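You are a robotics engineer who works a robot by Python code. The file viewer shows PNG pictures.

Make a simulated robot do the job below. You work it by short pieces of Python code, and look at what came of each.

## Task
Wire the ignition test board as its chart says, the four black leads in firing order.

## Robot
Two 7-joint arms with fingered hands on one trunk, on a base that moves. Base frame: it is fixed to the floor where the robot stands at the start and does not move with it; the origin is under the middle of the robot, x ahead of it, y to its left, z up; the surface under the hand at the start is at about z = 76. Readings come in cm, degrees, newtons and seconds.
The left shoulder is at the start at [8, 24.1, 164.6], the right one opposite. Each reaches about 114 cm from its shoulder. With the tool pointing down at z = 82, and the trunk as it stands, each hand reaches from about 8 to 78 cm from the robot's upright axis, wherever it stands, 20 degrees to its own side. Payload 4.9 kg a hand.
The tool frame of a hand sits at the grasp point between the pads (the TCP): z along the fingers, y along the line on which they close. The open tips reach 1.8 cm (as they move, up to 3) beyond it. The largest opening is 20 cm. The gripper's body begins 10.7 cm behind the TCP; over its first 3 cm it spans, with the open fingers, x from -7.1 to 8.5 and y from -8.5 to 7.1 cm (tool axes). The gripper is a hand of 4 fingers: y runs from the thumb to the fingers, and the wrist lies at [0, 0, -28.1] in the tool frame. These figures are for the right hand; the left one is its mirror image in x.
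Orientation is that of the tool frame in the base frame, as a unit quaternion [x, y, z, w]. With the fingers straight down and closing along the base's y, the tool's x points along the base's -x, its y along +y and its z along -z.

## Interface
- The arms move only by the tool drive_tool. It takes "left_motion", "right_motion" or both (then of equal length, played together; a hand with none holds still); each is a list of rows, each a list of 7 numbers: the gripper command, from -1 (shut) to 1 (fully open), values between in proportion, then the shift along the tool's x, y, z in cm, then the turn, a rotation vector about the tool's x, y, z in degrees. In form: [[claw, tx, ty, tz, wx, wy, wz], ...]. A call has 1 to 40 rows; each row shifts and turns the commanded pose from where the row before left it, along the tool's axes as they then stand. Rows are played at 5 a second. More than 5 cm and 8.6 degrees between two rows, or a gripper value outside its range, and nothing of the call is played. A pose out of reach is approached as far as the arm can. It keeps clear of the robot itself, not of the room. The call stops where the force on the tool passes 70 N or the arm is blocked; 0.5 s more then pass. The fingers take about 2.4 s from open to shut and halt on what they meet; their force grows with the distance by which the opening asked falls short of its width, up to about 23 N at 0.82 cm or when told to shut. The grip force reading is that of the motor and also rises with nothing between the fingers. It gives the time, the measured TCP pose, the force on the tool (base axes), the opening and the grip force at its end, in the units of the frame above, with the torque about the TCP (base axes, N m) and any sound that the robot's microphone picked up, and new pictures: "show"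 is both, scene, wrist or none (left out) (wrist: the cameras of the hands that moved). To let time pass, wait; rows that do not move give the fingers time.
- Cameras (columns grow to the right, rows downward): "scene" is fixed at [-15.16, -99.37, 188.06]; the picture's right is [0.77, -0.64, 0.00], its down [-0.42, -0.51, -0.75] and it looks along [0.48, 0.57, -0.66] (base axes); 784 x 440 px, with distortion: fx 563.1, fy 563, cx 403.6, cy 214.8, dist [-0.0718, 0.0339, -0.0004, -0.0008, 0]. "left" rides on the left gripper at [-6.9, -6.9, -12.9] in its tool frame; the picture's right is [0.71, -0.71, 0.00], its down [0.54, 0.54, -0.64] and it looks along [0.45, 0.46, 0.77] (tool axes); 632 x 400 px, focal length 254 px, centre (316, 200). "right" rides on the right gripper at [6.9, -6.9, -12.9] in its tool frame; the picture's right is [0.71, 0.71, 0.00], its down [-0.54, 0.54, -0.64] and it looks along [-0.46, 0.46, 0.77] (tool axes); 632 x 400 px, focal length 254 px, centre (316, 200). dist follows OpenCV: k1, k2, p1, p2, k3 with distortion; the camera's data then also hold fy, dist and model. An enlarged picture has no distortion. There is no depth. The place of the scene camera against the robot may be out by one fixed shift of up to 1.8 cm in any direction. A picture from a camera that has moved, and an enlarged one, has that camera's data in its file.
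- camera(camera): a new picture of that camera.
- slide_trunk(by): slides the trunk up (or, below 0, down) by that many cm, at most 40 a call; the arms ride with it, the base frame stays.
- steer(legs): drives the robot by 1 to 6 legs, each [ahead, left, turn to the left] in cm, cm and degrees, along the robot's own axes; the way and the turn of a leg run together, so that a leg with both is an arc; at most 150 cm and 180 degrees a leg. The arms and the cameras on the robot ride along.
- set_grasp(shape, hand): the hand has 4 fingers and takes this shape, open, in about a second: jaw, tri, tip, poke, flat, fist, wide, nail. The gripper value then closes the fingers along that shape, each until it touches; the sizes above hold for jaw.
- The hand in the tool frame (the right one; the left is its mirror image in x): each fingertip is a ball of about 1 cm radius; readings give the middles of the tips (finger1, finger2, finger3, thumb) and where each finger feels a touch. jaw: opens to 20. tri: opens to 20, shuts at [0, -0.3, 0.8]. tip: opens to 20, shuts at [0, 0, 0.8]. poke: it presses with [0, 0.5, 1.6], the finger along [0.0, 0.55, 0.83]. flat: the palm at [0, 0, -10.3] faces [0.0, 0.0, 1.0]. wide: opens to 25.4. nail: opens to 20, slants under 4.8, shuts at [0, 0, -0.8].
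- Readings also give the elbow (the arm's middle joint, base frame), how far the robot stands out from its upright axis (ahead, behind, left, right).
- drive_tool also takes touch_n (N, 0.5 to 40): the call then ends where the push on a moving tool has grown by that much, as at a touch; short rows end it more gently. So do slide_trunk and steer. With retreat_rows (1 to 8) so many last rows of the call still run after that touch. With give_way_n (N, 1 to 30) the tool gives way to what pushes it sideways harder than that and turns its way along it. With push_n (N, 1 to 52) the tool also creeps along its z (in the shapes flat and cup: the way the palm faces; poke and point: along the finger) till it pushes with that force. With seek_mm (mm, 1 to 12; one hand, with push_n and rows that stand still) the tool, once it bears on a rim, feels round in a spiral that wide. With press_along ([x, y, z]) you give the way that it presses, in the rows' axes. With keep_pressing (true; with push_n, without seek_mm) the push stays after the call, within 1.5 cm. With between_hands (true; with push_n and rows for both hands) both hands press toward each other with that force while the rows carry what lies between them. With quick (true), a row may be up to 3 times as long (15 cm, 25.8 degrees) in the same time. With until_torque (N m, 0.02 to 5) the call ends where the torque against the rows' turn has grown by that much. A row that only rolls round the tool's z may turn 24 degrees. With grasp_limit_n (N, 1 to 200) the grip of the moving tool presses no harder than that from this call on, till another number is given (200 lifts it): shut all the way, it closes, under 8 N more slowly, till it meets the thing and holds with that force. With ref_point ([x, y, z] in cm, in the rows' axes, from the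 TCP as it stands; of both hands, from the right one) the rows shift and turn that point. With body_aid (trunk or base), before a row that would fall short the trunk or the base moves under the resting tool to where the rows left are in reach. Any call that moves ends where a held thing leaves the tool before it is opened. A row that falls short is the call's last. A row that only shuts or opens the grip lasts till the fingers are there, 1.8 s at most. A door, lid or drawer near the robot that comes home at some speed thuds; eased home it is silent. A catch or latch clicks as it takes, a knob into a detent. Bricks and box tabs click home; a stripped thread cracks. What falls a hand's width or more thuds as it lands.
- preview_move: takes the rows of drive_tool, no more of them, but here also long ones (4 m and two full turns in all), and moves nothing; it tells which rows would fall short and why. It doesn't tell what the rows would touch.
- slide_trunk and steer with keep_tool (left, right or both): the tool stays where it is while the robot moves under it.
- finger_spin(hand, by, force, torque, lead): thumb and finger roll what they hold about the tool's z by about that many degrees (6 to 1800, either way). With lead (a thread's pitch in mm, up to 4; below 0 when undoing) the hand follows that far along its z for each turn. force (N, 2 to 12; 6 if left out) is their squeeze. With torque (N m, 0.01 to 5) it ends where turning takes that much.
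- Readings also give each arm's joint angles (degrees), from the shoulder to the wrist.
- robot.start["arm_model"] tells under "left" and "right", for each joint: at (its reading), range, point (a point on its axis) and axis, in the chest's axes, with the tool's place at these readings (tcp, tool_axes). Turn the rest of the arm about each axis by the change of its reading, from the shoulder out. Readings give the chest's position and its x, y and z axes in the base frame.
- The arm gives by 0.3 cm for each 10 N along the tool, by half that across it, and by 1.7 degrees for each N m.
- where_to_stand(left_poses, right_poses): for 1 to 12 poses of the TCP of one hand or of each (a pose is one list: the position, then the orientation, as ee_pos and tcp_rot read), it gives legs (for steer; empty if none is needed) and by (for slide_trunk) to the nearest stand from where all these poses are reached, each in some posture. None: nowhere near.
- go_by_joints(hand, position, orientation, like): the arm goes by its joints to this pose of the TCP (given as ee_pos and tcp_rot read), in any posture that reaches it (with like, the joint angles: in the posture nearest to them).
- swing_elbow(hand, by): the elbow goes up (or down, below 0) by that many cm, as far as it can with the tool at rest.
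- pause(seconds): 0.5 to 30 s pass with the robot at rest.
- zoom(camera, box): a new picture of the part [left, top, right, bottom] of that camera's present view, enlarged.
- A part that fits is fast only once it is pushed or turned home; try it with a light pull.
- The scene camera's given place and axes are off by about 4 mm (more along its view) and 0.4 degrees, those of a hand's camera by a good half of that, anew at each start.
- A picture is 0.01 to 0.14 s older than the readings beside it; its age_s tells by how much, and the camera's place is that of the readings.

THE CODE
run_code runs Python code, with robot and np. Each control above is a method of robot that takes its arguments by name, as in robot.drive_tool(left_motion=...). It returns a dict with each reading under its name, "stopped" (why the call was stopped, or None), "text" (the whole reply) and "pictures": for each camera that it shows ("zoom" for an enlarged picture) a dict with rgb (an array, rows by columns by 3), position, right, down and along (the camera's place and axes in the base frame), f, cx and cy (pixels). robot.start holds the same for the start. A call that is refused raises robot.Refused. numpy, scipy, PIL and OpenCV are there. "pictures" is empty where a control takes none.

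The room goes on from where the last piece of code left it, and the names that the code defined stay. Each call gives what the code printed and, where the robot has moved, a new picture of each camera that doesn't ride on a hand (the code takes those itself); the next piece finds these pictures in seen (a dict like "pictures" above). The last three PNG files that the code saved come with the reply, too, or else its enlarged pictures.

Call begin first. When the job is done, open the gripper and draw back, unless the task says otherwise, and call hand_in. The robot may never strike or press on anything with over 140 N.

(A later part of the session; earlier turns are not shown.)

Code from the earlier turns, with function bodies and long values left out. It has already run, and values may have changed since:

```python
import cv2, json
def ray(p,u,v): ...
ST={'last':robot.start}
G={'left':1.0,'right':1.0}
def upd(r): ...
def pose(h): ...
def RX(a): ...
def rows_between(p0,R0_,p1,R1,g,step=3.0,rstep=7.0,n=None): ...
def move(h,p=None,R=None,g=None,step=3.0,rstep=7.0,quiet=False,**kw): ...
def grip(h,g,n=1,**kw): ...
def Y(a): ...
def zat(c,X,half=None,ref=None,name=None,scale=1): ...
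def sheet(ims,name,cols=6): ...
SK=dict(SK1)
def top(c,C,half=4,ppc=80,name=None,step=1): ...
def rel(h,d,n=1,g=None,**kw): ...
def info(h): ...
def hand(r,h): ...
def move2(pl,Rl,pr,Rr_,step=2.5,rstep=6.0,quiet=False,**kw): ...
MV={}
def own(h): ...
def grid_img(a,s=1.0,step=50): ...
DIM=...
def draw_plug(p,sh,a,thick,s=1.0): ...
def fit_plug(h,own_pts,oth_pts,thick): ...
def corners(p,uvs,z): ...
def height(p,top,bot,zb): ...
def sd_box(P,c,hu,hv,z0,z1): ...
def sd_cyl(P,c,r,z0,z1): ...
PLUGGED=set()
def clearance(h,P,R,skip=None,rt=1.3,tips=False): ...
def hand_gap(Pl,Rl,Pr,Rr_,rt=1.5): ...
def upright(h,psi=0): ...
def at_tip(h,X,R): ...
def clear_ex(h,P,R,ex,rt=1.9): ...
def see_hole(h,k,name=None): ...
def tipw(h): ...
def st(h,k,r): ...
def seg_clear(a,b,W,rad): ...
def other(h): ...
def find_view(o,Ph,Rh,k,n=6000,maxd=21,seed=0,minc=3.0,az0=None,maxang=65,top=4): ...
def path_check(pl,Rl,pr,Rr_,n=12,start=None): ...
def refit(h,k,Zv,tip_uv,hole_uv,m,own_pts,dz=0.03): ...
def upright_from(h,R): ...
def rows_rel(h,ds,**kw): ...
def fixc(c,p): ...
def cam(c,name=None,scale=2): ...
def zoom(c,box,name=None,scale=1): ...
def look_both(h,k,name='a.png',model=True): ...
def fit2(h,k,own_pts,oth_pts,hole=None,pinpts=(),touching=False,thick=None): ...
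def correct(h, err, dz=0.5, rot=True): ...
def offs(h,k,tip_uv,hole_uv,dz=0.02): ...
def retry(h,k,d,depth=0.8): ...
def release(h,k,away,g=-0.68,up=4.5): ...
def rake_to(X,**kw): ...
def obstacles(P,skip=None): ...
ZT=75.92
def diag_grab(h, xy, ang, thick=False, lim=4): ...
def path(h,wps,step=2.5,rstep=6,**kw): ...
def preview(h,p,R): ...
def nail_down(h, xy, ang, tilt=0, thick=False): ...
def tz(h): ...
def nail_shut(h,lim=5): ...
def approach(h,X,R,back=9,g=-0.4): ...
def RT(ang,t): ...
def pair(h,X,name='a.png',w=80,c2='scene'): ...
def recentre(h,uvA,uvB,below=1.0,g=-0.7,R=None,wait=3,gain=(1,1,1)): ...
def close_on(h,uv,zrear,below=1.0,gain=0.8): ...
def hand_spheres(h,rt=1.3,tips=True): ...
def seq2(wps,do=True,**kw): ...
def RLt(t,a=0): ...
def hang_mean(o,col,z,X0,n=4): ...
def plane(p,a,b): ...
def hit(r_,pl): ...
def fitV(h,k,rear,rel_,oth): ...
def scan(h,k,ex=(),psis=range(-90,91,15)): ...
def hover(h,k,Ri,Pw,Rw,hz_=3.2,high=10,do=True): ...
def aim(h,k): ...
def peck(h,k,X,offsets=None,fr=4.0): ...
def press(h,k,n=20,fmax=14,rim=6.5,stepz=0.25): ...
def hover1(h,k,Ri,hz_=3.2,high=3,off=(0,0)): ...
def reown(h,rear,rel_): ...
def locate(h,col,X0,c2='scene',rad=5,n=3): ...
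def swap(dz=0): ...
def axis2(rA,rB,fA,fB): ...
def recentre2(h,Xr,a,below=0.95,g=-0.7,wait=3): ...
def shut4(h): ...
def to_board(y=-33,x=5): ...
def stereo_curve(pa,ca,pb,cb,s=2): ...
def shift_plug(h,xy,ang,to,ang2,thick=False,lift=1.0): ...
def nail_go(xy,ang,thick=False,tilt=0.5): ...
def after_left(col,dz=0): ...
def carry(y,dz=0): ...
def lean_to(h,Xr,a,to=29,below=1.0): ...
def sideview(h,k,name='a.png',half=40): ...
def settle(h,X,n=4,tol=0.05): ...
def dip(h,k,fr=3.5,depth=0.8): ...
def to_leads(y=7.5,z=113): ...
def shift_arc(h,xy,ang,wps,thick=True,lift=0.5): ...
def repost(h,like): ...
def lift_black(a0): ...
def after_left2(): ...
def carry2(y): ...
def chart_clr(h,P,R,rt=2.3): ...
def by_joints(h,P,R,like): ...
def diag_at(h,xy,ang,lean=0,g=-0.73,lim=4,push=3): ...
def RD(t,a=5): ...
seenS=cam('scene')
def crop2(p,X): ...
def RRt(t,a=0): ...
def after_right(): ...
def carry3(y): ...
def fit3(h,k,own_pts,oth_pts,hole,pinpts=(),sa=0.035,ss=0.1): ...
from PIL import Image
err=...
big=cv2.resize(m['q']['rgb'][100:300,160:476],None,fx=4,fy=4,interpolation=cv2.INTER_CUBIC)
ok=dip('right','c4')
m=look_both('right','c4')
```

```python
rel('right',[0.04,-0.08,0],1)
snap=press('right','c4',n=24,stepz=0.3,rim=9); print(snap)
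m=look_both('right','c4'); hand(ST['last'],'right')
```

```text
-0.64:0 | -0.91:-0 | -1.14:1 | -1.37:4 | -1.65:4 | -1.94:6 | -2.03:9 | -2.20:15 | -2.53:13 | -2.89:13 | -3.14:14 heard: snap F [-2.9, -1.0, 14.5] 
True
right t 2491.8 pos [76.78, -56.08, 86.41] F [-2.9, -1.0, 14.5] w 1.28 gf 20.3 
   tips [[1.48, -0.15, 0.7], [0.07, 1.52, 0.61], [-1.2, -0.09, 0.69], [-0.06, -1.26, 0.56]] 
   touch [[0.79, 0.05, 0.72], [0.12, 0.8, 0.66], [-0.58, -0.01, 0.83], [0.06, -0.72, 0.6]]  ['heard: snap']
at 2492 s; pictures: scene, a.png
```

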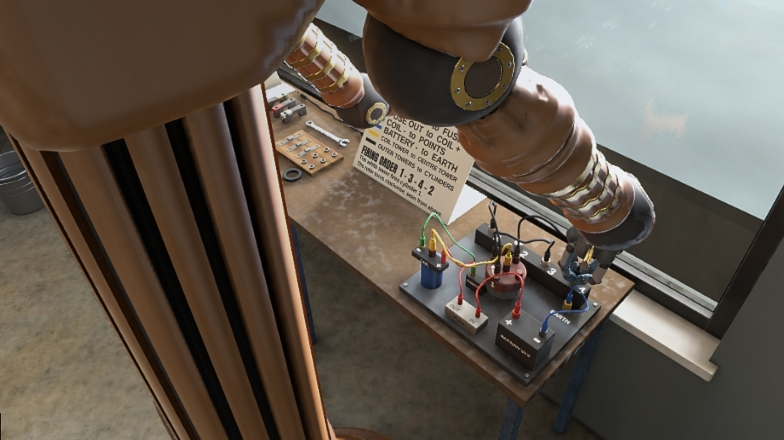

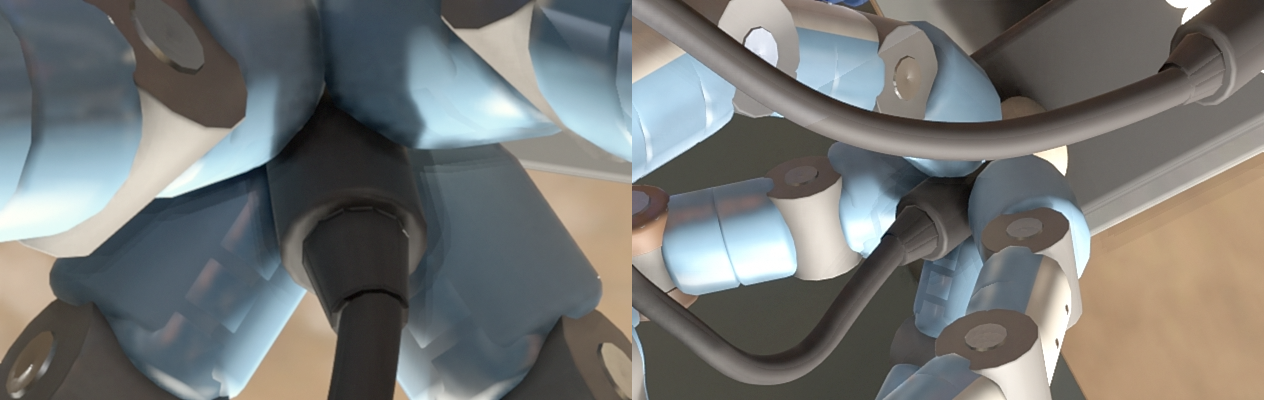

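```python
h='right'
r=rows_rel(h,[[0,0,-0.06]]*2+[[0,0,0]]*3,touch_n=8); print(r[h+'_wrist_force'])
F=ST['last'][h+'_wrist_force']
r=rows_rel(h,[[0,0,max(0,F[2]-3)*0.03/2]]*2+[[0,0,0]])
r=grip(h,-0.68,6)
for i in range(2):
    if not r.get(h+'_touch'): break
    r=grip(h,-0.68,4)
hand(r,h); PLUGGED.add('c4')
P,R=pose(h)
r=rel(h,R.apply([0,0,-1])*3+np.array([0,0,3.0]),7,touch_n=6); print(r['stopped'])
r=grip(h,-0.5,4)
if not r['stopped']:
    r=rel(h,[0,0,3.0],4,touch_n=6); print(r['stopped'])
hand(r,h)
a=cam('left'); b=cam('right'); z=zat('left',SK['c4']+[0,0,1.3]); z2=zat('right',SK['c4']+[0,0,1.3])
sheet([a['rgb'],b['rgb'],z['rgb'],z2['rgb']],'a.png',2)
```

```text
[-2.5, -1.6, 17.7]
right t 2497.5 pos [76.55, -55.98, 86.58] F [-0.1, -0.5, 1.0] w 3.23 gf 0.1 
   tips [[2.57, -0.01, 0.86], [-0.01, 2.52, 0.82], [-2.54, -0.07, 0.85], [-0.01, -2.56, 0.82]] 
   touch None  
None
None
right t 2503.9 pos [76.57, -56.4, 95.07] F [0.4, -0.4, 1.0] w 5.0 gf 0.1 
   tips [[3.49, 0.04, 0.83], [-0.01, 3.35, 0.81], [-3.45, -0.02, 0.76], [-0.07, -3.5, 0.81]] 
   touch None
at 2504 s; pictures: scene, a.png
```

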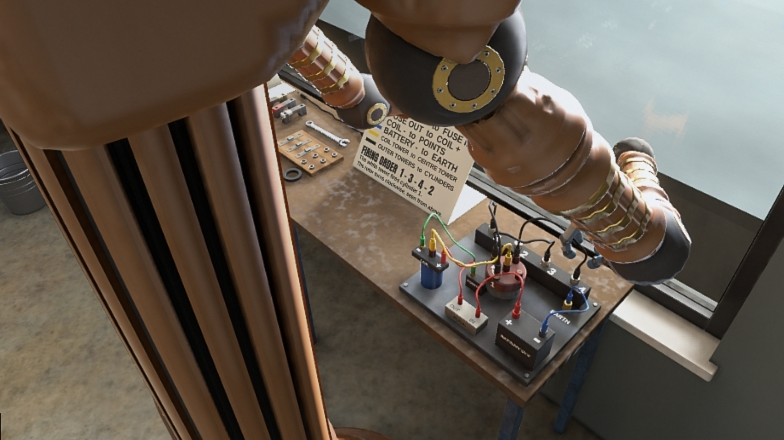

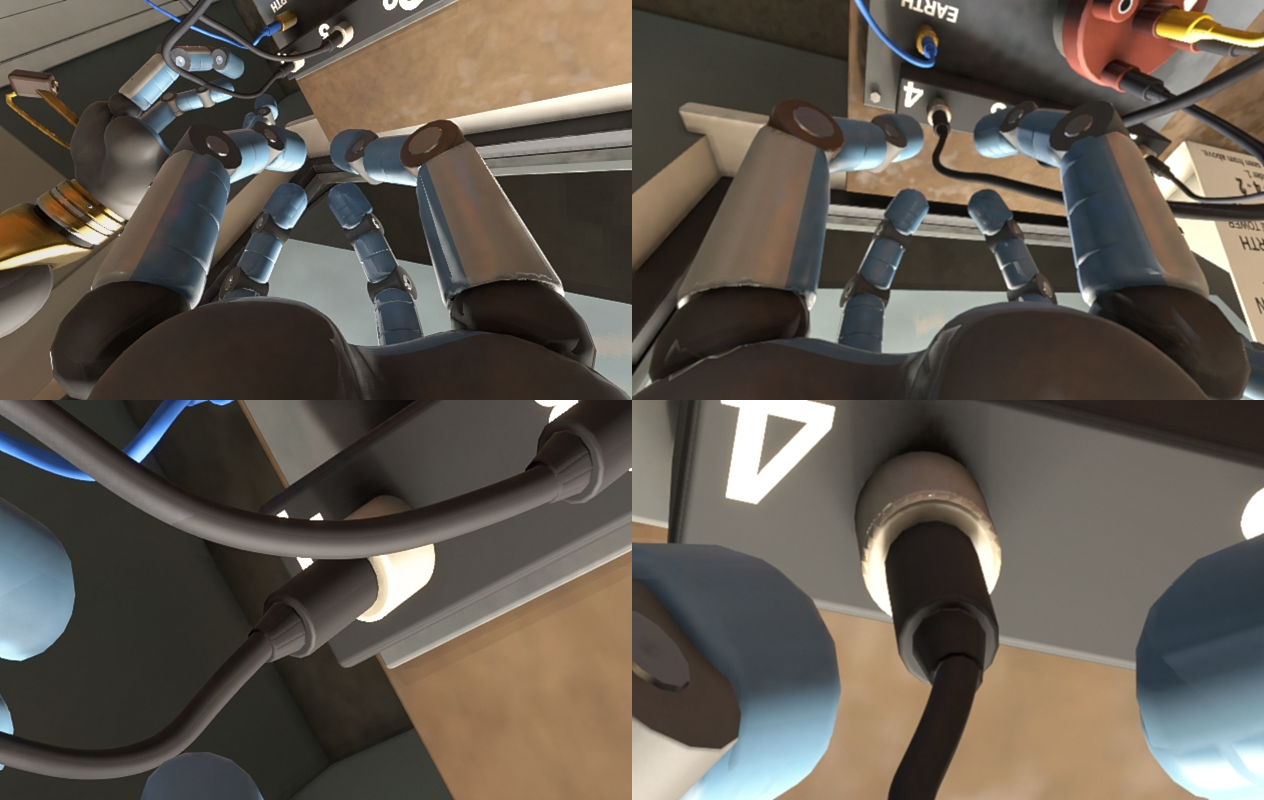

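```python
r=rel('right',[-0.5,-3.5,9.0],9,touch_n=5); print(r['stopped']); hand(r,'right'); info('right')
a=cam('left'); b=cam('right')
sheet([a['rgb'],b['rgb']],'a.png',2)
```

```text
None
right t 2508.3 pos [76.05, -59.82, 104.24] F [-0.7, 0.1, 0.2] w 5.0 gf 0.0 
   tips [[3.49, 0.04, 0.83], [-0.01, 3.35, 0.81], [-3.45, -0.02, 0.76], [-0.07, -3.5, 0.81]] 
   touch None  
right [76.05, -59.82, 104.24] [36.1, 43.7, -78.3, 76.9, 49.3, -84.8, -29.2] elbow [41.08, -85.59, 136.73]
at 2508 s; pictures: scene, a.png
```

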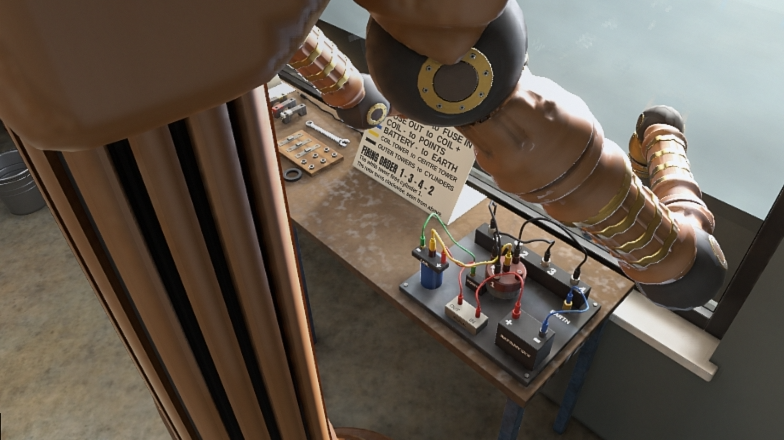

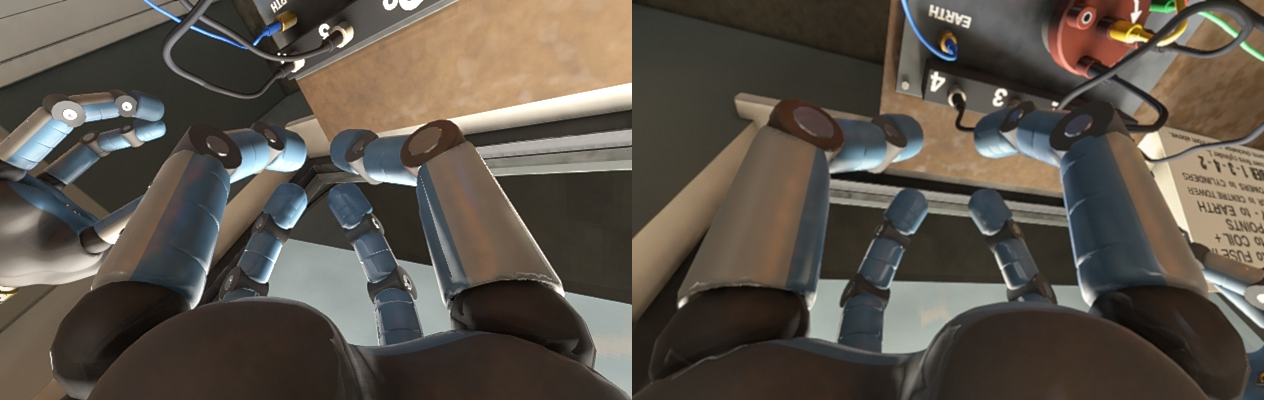

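```python
Pl=np.array([74,-33,110.]); Rl=RX(-34)*Y(-135); Pr=np.array([72,-61,109.]); Rr=RX(34)*Y(-45)
print(path_check(Pl,Rl,Pr,Rr))
G['left']=G['right']=-0.2
r=move2(Pl,Rl,Pr,Rr,quiet=True,step=1.5); info('left'); info('right')
Cc=np.array([68,-45,94.])
pa=zat('left',Cc,half=130); pb=zat('right',Cc,half=130); pc=zat('scene',Cc,half=70,ref=seenS)
MV['arch']=(pa,pb,pc)
Image.fromarray(grid_img(cv2.resize(pa['rgb'],None,fx=2,fy=2,interpolation=cv2.INTER_CUBIC))).save('a.png')
Image.fromarray(grid_img(cv2.resize(pb['rgb'],None,fx=2,fy=2,interpolation=cv2.INTER_CUBIC))).save('b.png')
Image.fromarray(pc['rgb']).save('c.png')
```

```text
{'gap': 13.2, 'left': (15.0, 'plug_d4'), 'right': (13.0, 'plug_c4'), 'maxd': np.float64(28.1)}
left [73.99, -33.08, 110.02] [8.1, 19.5, -4.2, 84.6, 36.7, -103.2, -39.8] elbow [32.41, -19.53, 127.5]
right [72.03, -61.22, 108.85] [52.6, 32.4, -70.7, 85.9, 62.5, -85.5, -26.2] elbow [31.62, -87.58, 131.15]
at 2511 s; pictures: scene, a.png, b.png, c.png
```

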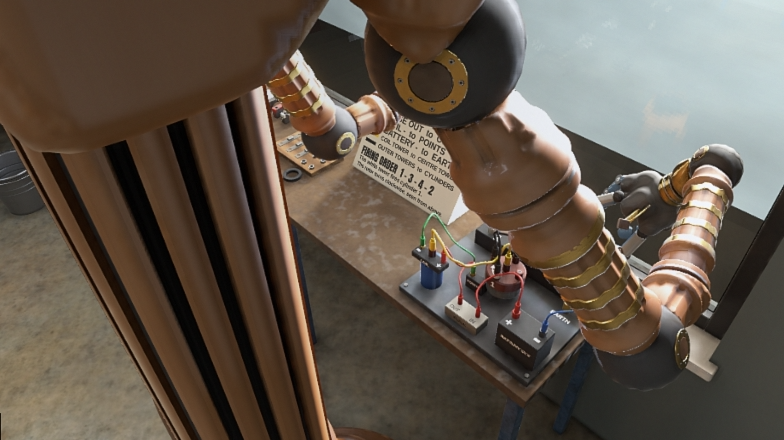

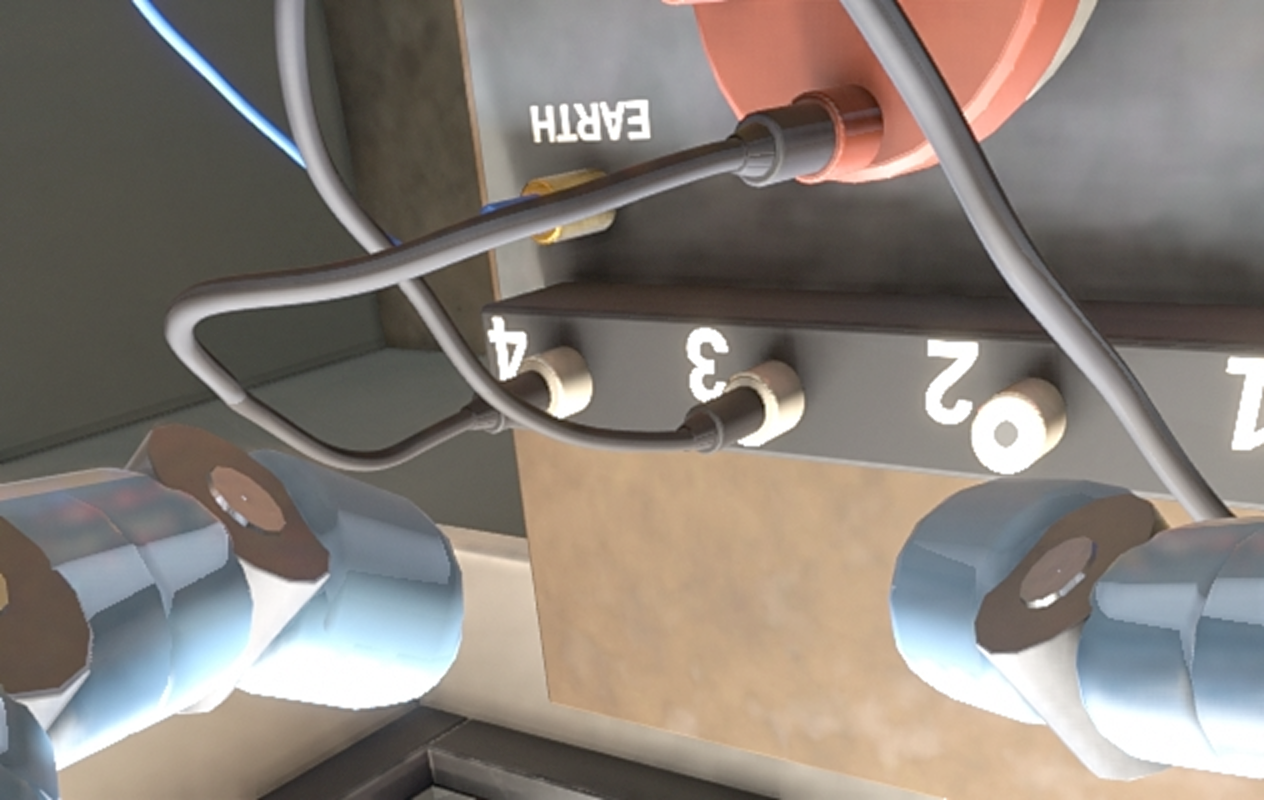

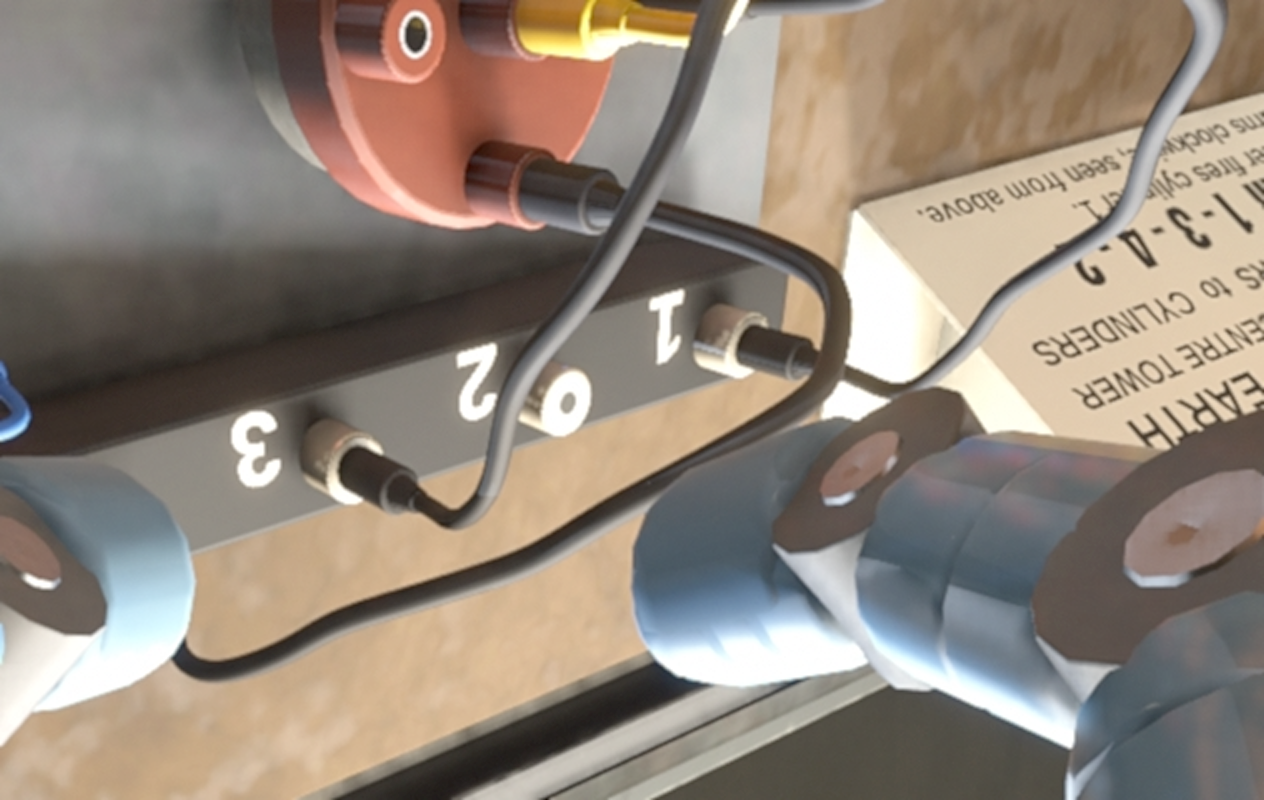

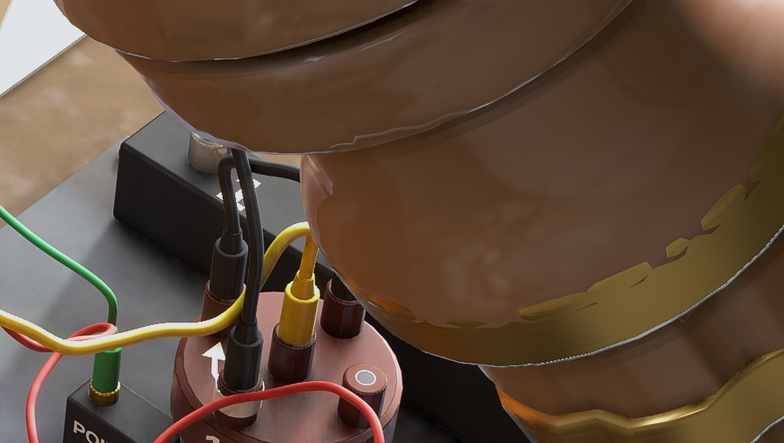

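```python
Pl=np.array([63,-33,112.]); Pr=np.array([62,-60,111.])
print(path_check(Pl,Rl,Pr,Rr))
G['left']=G['right']=0.3
r=move2(Pl,Rl,Pr,Rr,quiet=True,step=1.5); info('left'); info('right')
Cc=np.array([65,-45,95.])
pa=zat('left',Cc,half=150); pb=zat('right',Cc,half=150)
MV['arch']=(pa,pb)
Image.fromarray(grid_img(cv2.resize(pa['rgb'],None,fx=2,fy=2,interpolation=cv2.INTER_CUBIC))).save('a.png')
Image.fromarray(grid_img(cv2.resize(pb['rgb'],None,fx=2,fy=2,interpolation=cv2.INTER_CUBIC))).save('b.png')
```

```text
{'gap': 22.3, 'left': (16.6, 'plug_d3'), 'right': (16.7, 'plug_bat-'), 'maxd': np.float64(28.1)}
left [63.18, -32.93, 111.88] [9.3, 6.4, -3.6, 104.6, 37.0, -109.9, -37.0] elbow [22.84, -20.51, 124.37]
right [61.83, -59.88, 111.01] [73.5, 19.5, -82.0, 104.9, 53.4, -96.2, -24.6] elbow [21.8, -83.47, 126.23]
at 2513 s; pictures: scene, a.png, b.png
```

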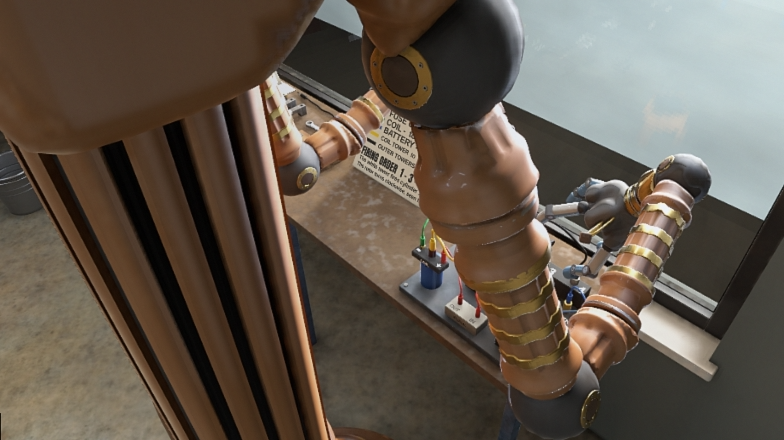

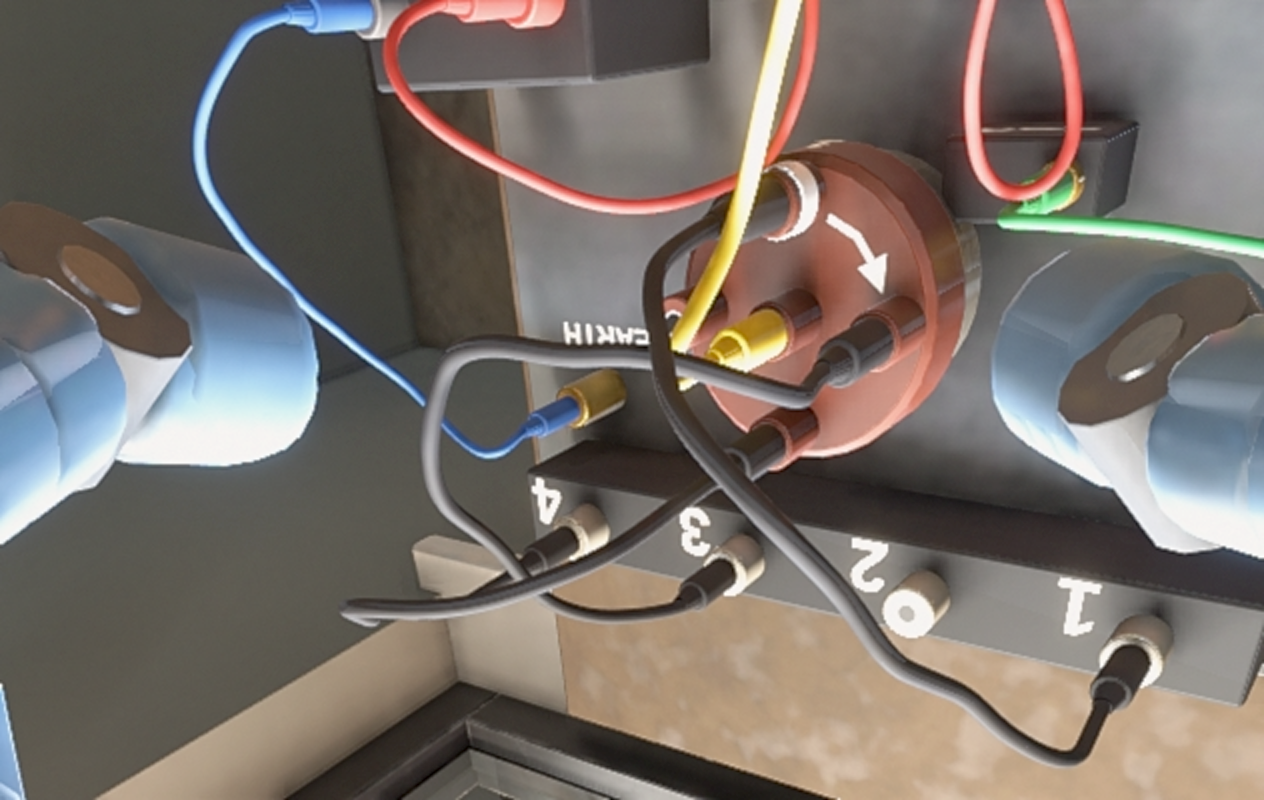

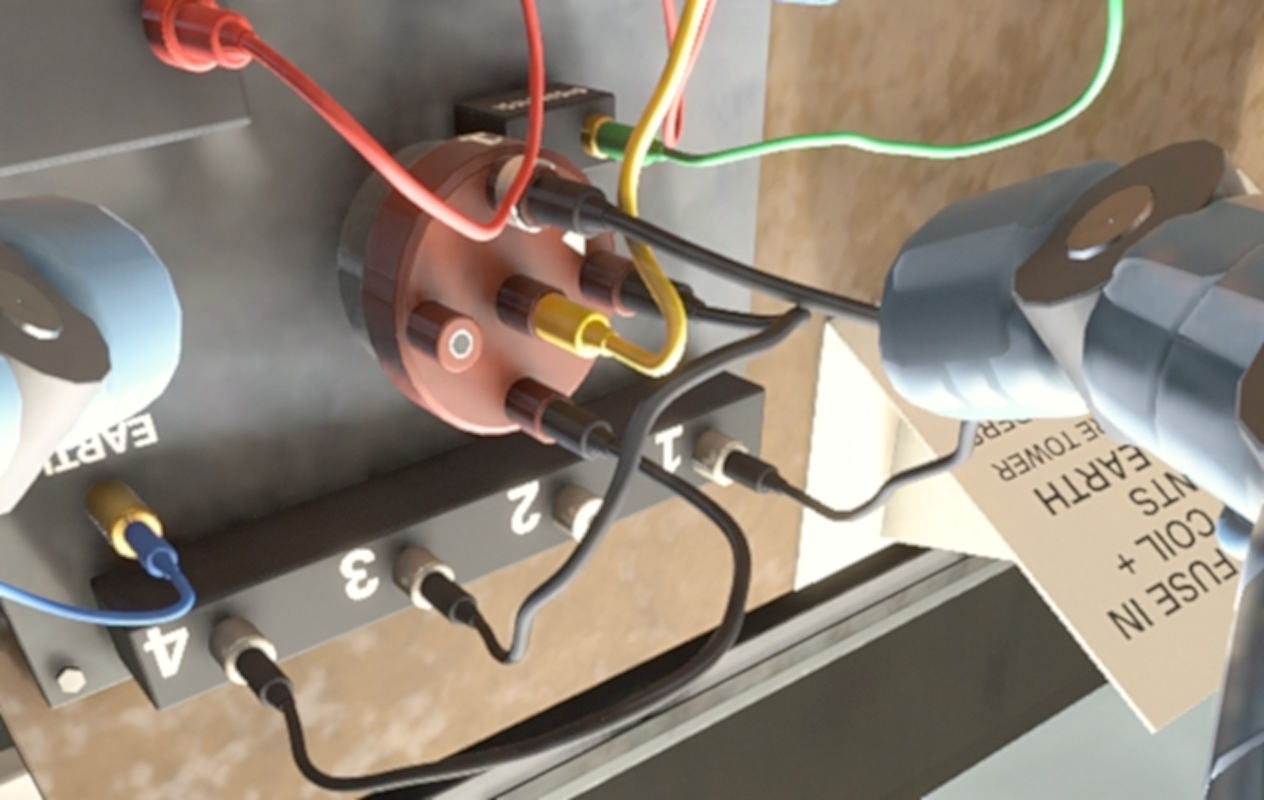

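```python
print('d3-c3')
c3a=[(825,370),(805,395),(740,380),(680,360),(600,353),(520,347),(470,347),(445,370),(430,430),(437,490),(480,540),(520,575),(570,607),(620,615),(680,603)]
c3b=[(695,312),(740,320),(780,320),(803,315),(780,335),(720,362),(670,390),(640,420),(620,480),(595,535),(555,580),(525,612),(513,657),(495,645),(475,617)]
A3=stereo_curve(pa,c3a,pb,c3b)
print('d4-c4')
c4a=[(730,470),(680,505),(620,550),(560,578),(480,600),(400,609),(350,607)]
c4b=[(610,445),(650,470),(700,500),(735,540),(740,600),(720,650),(670,690),(600,725),(500,762),(400,783),(330,780),(298,755),(285,700)]
A4=stereo_curve(pa,c4a,pb,c4b)
print('red1')
ra=[(440,5),(395,30),(400,85),(460,145),(540,185),(620,207),(700,198),(760,170),(800,100),(810,20)]
rb=[(245,42),(300,90),(380,160),(440,210),(485,235),(515,205),(535,150),(535,60),(528,0)]
AR=stereo_curve(pa,ra,pb,rb)
print({k:SK[k] for k in ['d1','d2','d3','d4','dC','c1','c2','c3']})
```

```text
d3-c3
[ 63.87 -39.67  92.52] 0.01
[ 63.57 -38.78  95.57] 0.0
[ 63.12 -40.18  96.76] 0.0
[ 62.48 -41.32  98.  ] 0.01
[ 62.31 -43.11  99.11] 0.01
[ 62.55 -45.68  99.32] 0.01
[ 62.71 -47.21  99.64] 0.0
[ 63.59 -48.46  99.44] 0.01
[ 65.52 -49.34  99.5 ] 0.0
[ 68.   -50.37  98.52] 0.01
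[ 71.1  -51.28  95.77] 0.01
[ 72.32 -49.87  95.33] 0.01
[ 74.06 -48.88  93.65] 0.05
[ 74.85 -47.69  92.01] 0.01
[ 75.79 -47.12  88.43] 0.01
d4-c4
[ 68.01 -43.21  91.66] 0.0
[ 68.14 -43.22  94.83] 0.03
[ 68.49 -43.45  97.87] 0.03
[ 77.88 -55.24  86.37] 0.01
[ 69.38 -46.06 101.57] 0.01
[ 70.04 -48.6  102.51] 0.01
[ 71.05 -51.55 101.99] 0.06
red1
[ 55.62 -54.56  91.55] 0.0
[ 55.78 -50.63  97.62] 0.01
[ 57.38 -53.41  94.88] 0.01
[ 58.51 -50.12  96.08] 0.01
[ 59.85 -49.52  93.3 ] 0.0
[ 60.55 -48.    91.17] 0.07
[ 60.76 -47.06  87.85] 0.0
[ 60.38 -46.71  84.43] 0.02
[ 57.82 -43.73  87.58] 0.01
[ 55.84 -43.72  87.36] 0.01
{'d1': array([ 60.48, -44.02,  88.68]), 'd2': array([ 64.55, -47.5 ,  88.68]), 'd3': array([ 63.95, -39.95,  88.68]), 'd4': array([ 68.03, -43.42,  88.69]), 'dC': array([ 64.25, -43.72,  88.68]), 'c1': array([ 74.45, -29.86,  84.89]), 'c2': array([ 75.14, -38.51,  84.91]), 'c3': array([ 75.83, -47.16,  84.9 ])}
at 2513 s; pictures: none, as the robot has not moved
```

```python
G['left']=G['right']=-0.5
b=ST['last']['robot x, y, heading']; print(b)
r=move2([48,b[1]+20,112],RX(-36)*Y(-135),[48,b[1]-20,112],RX(36)*Y(-45),quiet=True,step=2); info('left'); info('right')
repost('right',[10,5,0,110,0,-100,30])
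r=upd(robot.steer(legs=[[5-b[0],22-b[1],-b[2]]])); print(r['robot x, y, heading'],r['stopped'],r['chest position']); info('left'); info('right')
```

```text
[5.51, -45.66, -0.5]
left [47.68, -25.69, 112.01] [-8.6, -11.6, 25.5, 121.8, 44.2, -115.0, -43.6] elbow [8.96, -19.07, 123.74]
right [48.13, -65.86, 112.06] [102.4, 44.1, -119.0, 121.0, 69.5, -77.6, -19.0] elbow [10.18, -99.82, 135.03]
None
right [48.07, -65.79, 112.04] [-56.0, -23.4, 58.4, 121.0, 57.2, -100.4, -30.3] elbow [7.44, -84.97, 126.57]
[5.65, 22.87, -0.0] None [5.68, 22.92, 168.29]
left [47.43, 43.38, 112.06] [-8.6, -11.6, 25.5, 121.8, 44.2, -115.0, -43.6] elbow [8.22, 49.82, 123.96]
right [48.01, 3.13, 112.03] [-56.0, -23.4, 58.3, 121.0, 57.1, -100.4, -30.3] elbow [7.25, -16.25, 126.53]
at 2530 s; pictures: scene
```

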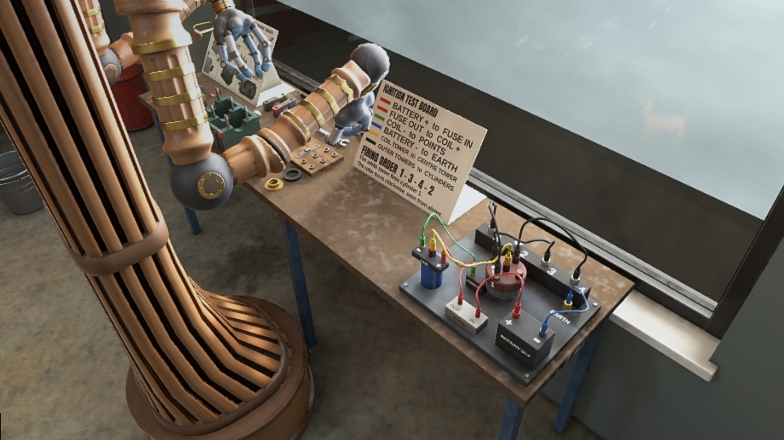

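```python
r=move('right',[44,-1,112],RX(30)*Y(-45),quiet=True)
upd(robot.slide_trunk(by=164.6-ST['last']['chest position'][2]))
r=path('left',[([62,44,105],RX(-15)*Y(-132)),([74,44,100],Y(-130))],step=2.5); info('left')
repost('left',[-5,30,0,70,0,-95,-30])
a=cam('left'); Image.fromarray(grid_img(cv2.resize(a['rgb'],None,fx=2,fy=2))).save('a.png'); print(ST['last']['chest position'])
```

```text
left [74.0, 44.02, 100.01] [-13.9, 20.4, 15.3, 81.3, -5.3, -101.2, -41.4] elbow [32.18, 43.55, 124.21]
None
left [74.04, 43.91, 100.0] [2.9, 20.1, -7.9, 81.5, 2.8, -101.5, -34.9] elbow [32.65, 47.65, 124.2]
[5.84, 22.95, 164.77]
at 2538 s; pictures: scene, a.png
```

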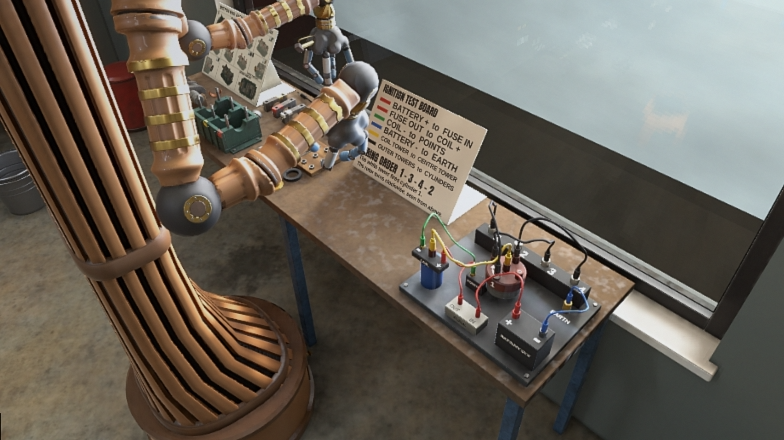

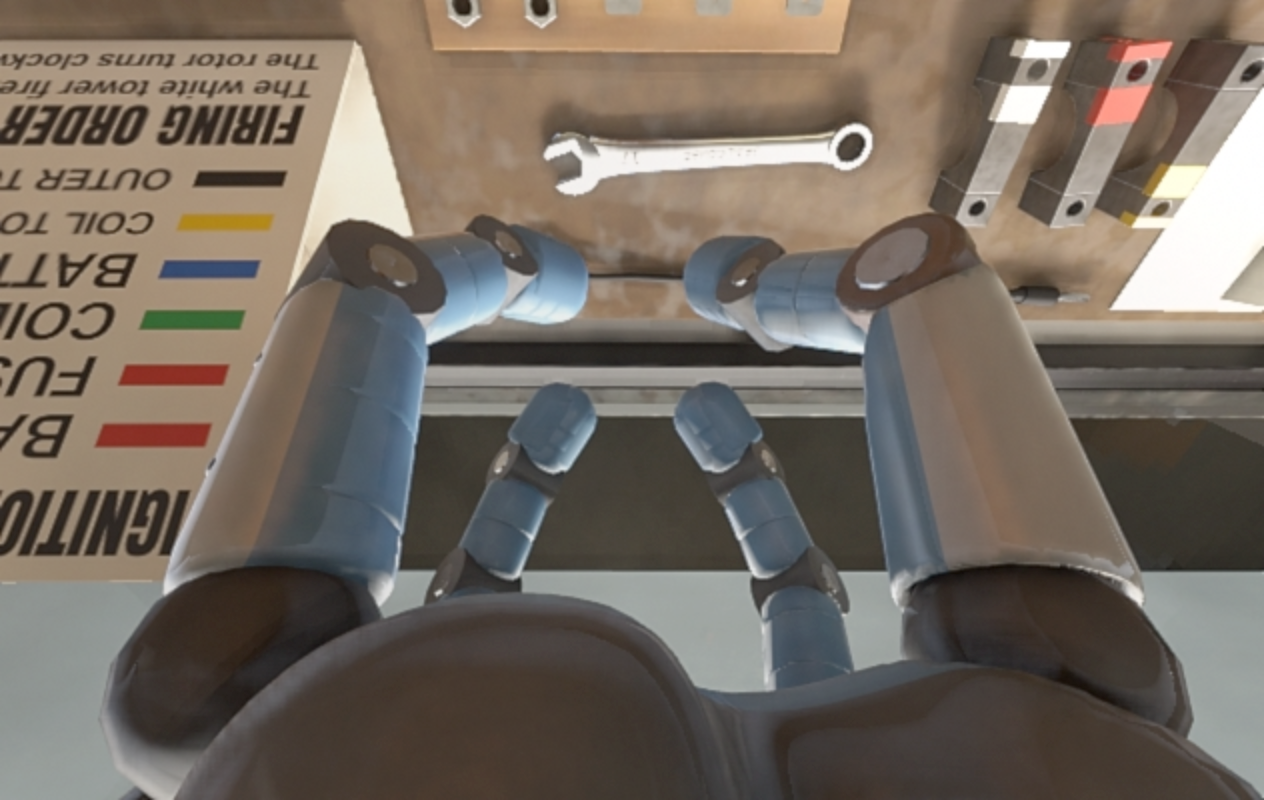

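```python
p1=a
r=move('left',[78,42,98],Y(-131),quiet=True,step=1.5,touch_n=5)
r=upd(robot.slide_trunk(by=-11,touch_n=5)); info('left'); print(ST['last']['chest position'])
grip('left',-0.4,3)
p2=cam('left'); Image.fromarray(grid_img(cv2.resize(p2['rgb'],None,fx=2,fy=2))).save('a.png')
im,z=top('left',[82.6,38.4,76.8],half=(4,5),name='b.png')
```

```text
left [77.84, 42.17, 87.05] [1.1, 25.5, -8.3, 70.4, 3.8, -95.6, -34.1] elbow [36.1, 46.9, 115.31]
[5.83, 22.98, 153.93]
at 2549 s; pictures: scene, a.png, b.png
```

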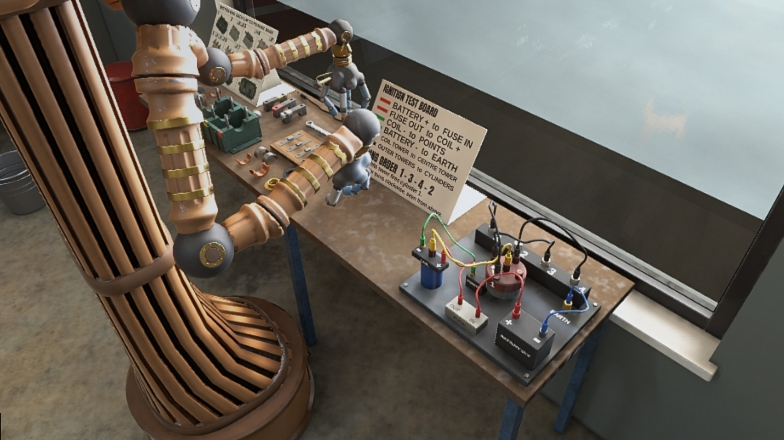

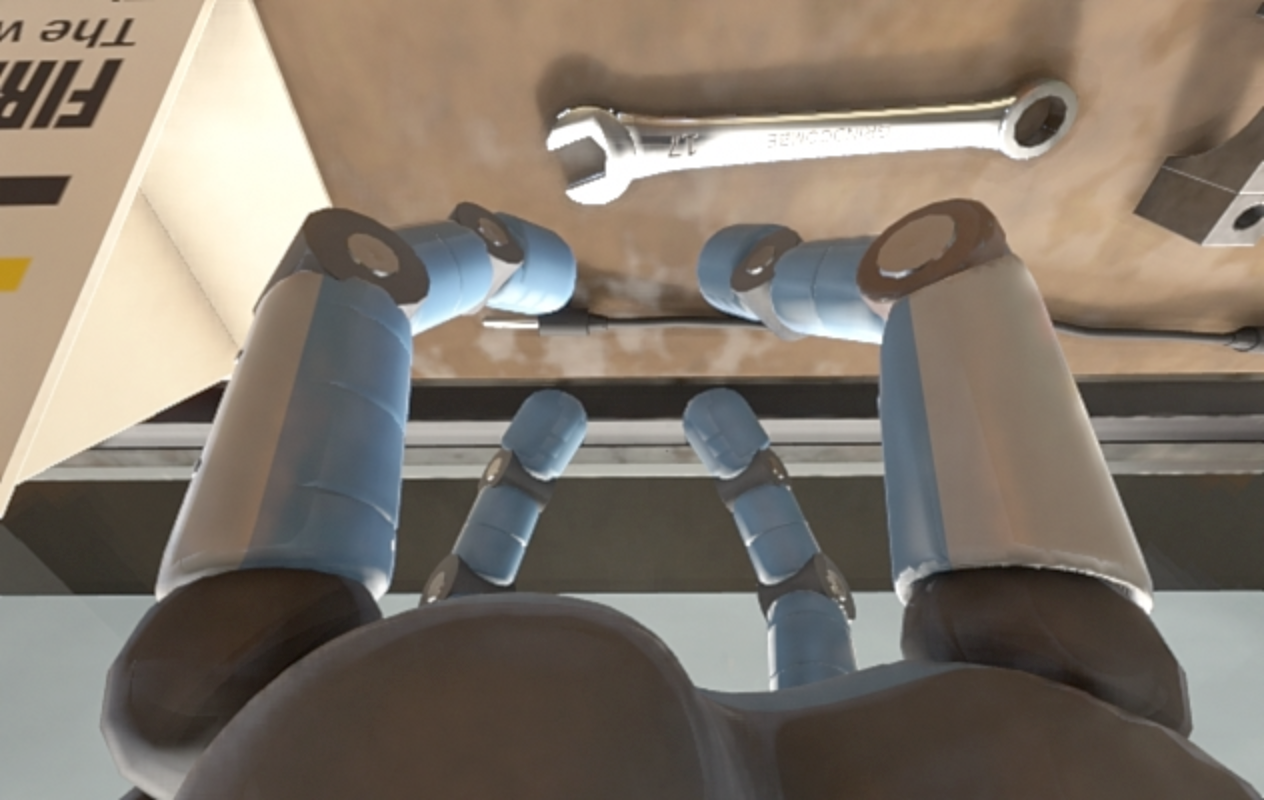

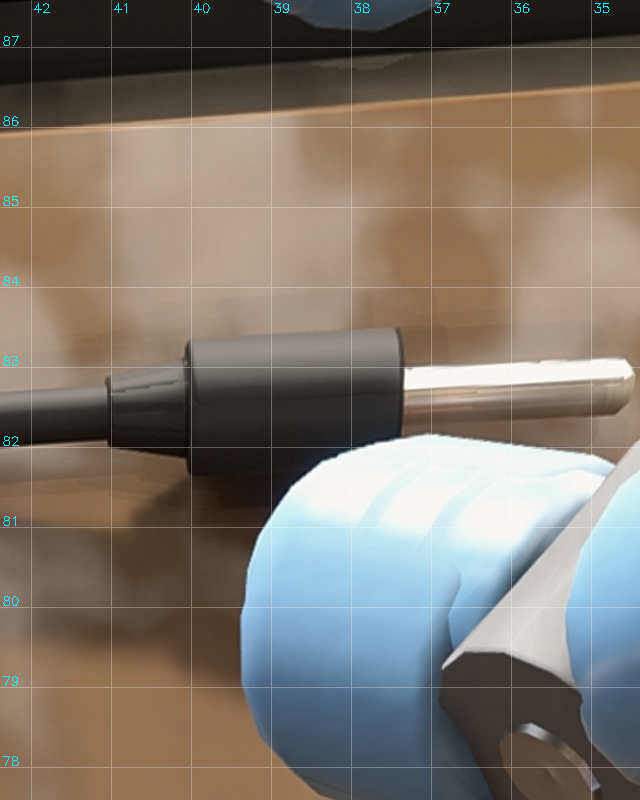

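```python
def xz(p,v,u=316):
    o,d=ray(p,u,v); return o[[0,2]],d[[0,2]]
for v1,v2 in [(343,383),(367,423),(385,447),(415,480)]:
    o1,d1=xz(p1,v1/2); o2,d2=xz(p2,v2/2); t=np.linalg.solve(np.c_[d1,-d2],o2-o1); print(o1+d1*t[0])
print(ZT, DIM)
R=RX(-2)*Y(-135+3); P=np.array([82.55,38.7,ZT+1.5])
print(chart_clr('left',P,R))
p0,R0=pose('left')
rows=rows_between(p0,R0,P+[0,2,6],R,-0.73,3,7)+rows_between(P+[0,2,6],R,P,R,-0.73,3,7)
print(robot.preview_move(left_motion=rows)['text'])
```

```text
[97.72 62.24]
[95.19 70.6 ]
[96.45 71.99]
[101.27  71.16]
75.92 {False: {'tip': -1.35, 'sh': 0, 'rear': 2.6, 'rel': 3.6, 'r': 0.61, 'rp': 0.18, 'rr': 0.27}, True: {'tip': -2.85, 'sh': 0, 'rear': 2.75, 'rel': 3.8, 'r': 0.78, 'rp': 0.3, 'rr': 0.38}}
(np.float64(5.3), array([ -3.6,   0. , -13.8,   3.3]))
every row is in reach
left fingertips at the last pose, as now bent (base frame): [[80.0, 35.7, 76.7], [85.6, 35.9, 76.7], [85.3, 41.5, 76.5], [79.7, 41.3, 76.5]]
at 2549 s; pictures: scene
```

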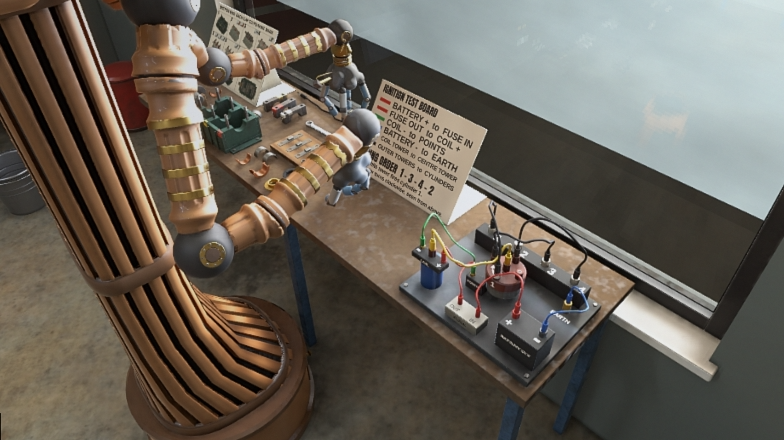

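```python
r=diag_at('left',(82.5,38.7),3,lean=2); print(r['stopped']); info('left')
m=own('left'); a=cam('left')
sheet([a['rgb'],m['p']['rgb']],'a.png',2)
```

```text
left t=2557.5 pos [82.53, 38.7, 79.26] F [-1.2, 0.1, 0.7] w 2.63 gf 0.1 stop: None
left t 2560.0 pos [82.63, 38.72, 78.05] F [-0.7, 0.3, -0.1] w 2.63 gf 0.1 
   tips [[-2.24, -0.07, 0.84], [-0.01, 2.34, 0.78], [2.29, 0.02, 0.85], [0.12, -2.36, 0.76]] 
   touch [None, None, None, [0.62, -2.4, 1.95]] stopped in row 10 (left hand): the force on the tool changed by as much as was asked; the commanded pose now lies on the row's line, as far along as the tool got 
left t 2562.1 pos [82.62, 38.73, 77.98] F [-0.7, 1.1, 3.2] w 2.46 gf 3.9 
   tips [[-2.03, -0.04, 0.67], [0.14, 1.92, 0.68], [2.05, 0.01, 0.68], [-0.03, -2.07, 0.77]] 
   touch [[-1.34, 0.31, 1.03], [-0.38, 1.35, 0.95], [1.39, -0.32, 0.99], [0.53, -1.75, 1.24]]  
None
left [82.62, 38.73, 77.98] [-2.8, 37.0, -8.3, 39.0, 7.3, -75.0, -34.3] elbow [43.31, 45.06, 120.37]
at 2562 s; pictures: scene, a.png
```

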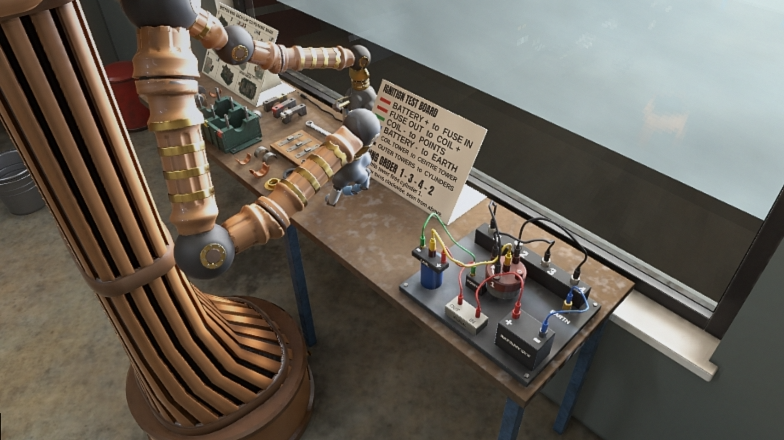

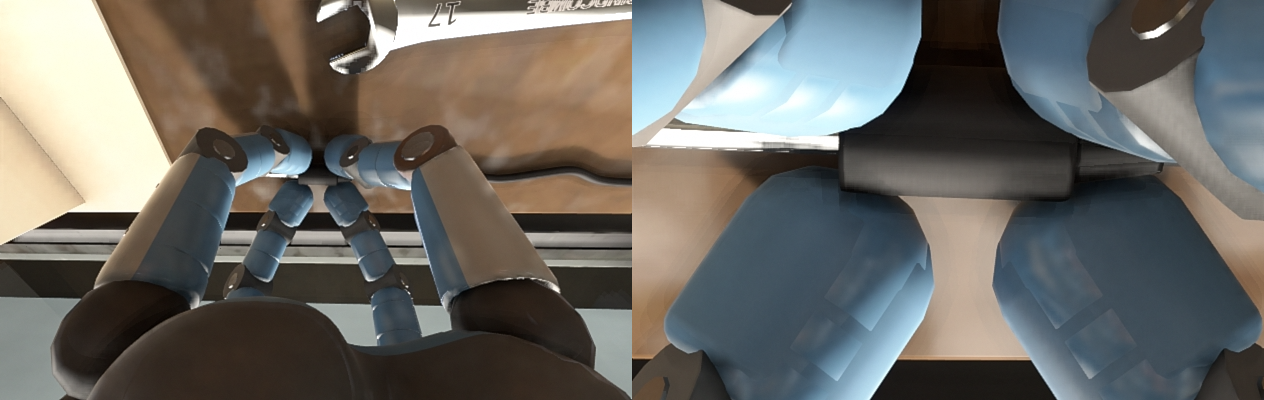

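```python
r=rel('left',[0,0,2.4],4); hand(r,'left')
r=path('left',[([82.4,39.5,86],RD(16,4))],step=1.2,rstep=3); hand(r,'left')
t=r.get('left_touch')
if t and sum(x is not None for x in t)>=3:
    r=path('left',[([82,44,95],RD(40,5))],step=1.3,rstep=3.5); hand(r,'left'); info('left')
m=own('left'); a=cam('left')
sheet([a['rgb'],m['p']['rgb']],'a.png',2)
```

```text
left t 2563.3 pos [82.51, 38.51, 80.22] F [-0.8, -0.2, -0.4] w 2.4 gf 4.1 
   tips [[-2.03, -0.04, 0.67], [0.14, 1.92, 0.68], [1.97, -0.06, 0.87], [-0.03, -2.07, 0.77]] 
   touch [[-1.54, 0.41, 1.07], [-0.42, 1.38, 1.04], [1.46, -0.31, 1.0], [0.37, -1.24, 0.84]]  
left t 2564.8 pos [82.41, 39.63, 86.3] F [0.1, -0.1, -0.2] w 2.35 gf 4.0 
   tips [[-2.05, 0.06, 0.69], [0.02, 1.99, 0.75], [2.01, -0.09, 0.81], [-0.03, -2.07, 0.77]] 
   touch [[-1.54, 0.38, 1.15], [-0.49, 1.39, 1.08], [1.27, -0.34, 0.99], [0.38, -1.22, 0.87]]  
left t 2566.9 pos [82.1, 44.16, 94.8] F [-0.1, -0.1, -0.7] w 2.38 gf 4.3 
   tips [[-2.05, 0.06, 0.69], [-0.02, 1.92, 0.79], [2.01, -0.09, 0.81], [-0.03, -2.07, 0.77]] 
   touch [[-1.48, 0.45, 1.14], [-0.56, 1.48, 1.13], [1.3, -0.33, 1.0], [0.32, -1.28, 0.94]]  
left [82.1, 44.16, 94.8] [9.0, 32.0, 6.5, 62.0, 36.7, -99.4, -50.1] elbow [40.41, 51.9, 117.73]
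at 2567 s; pictures: scene, a.png
```

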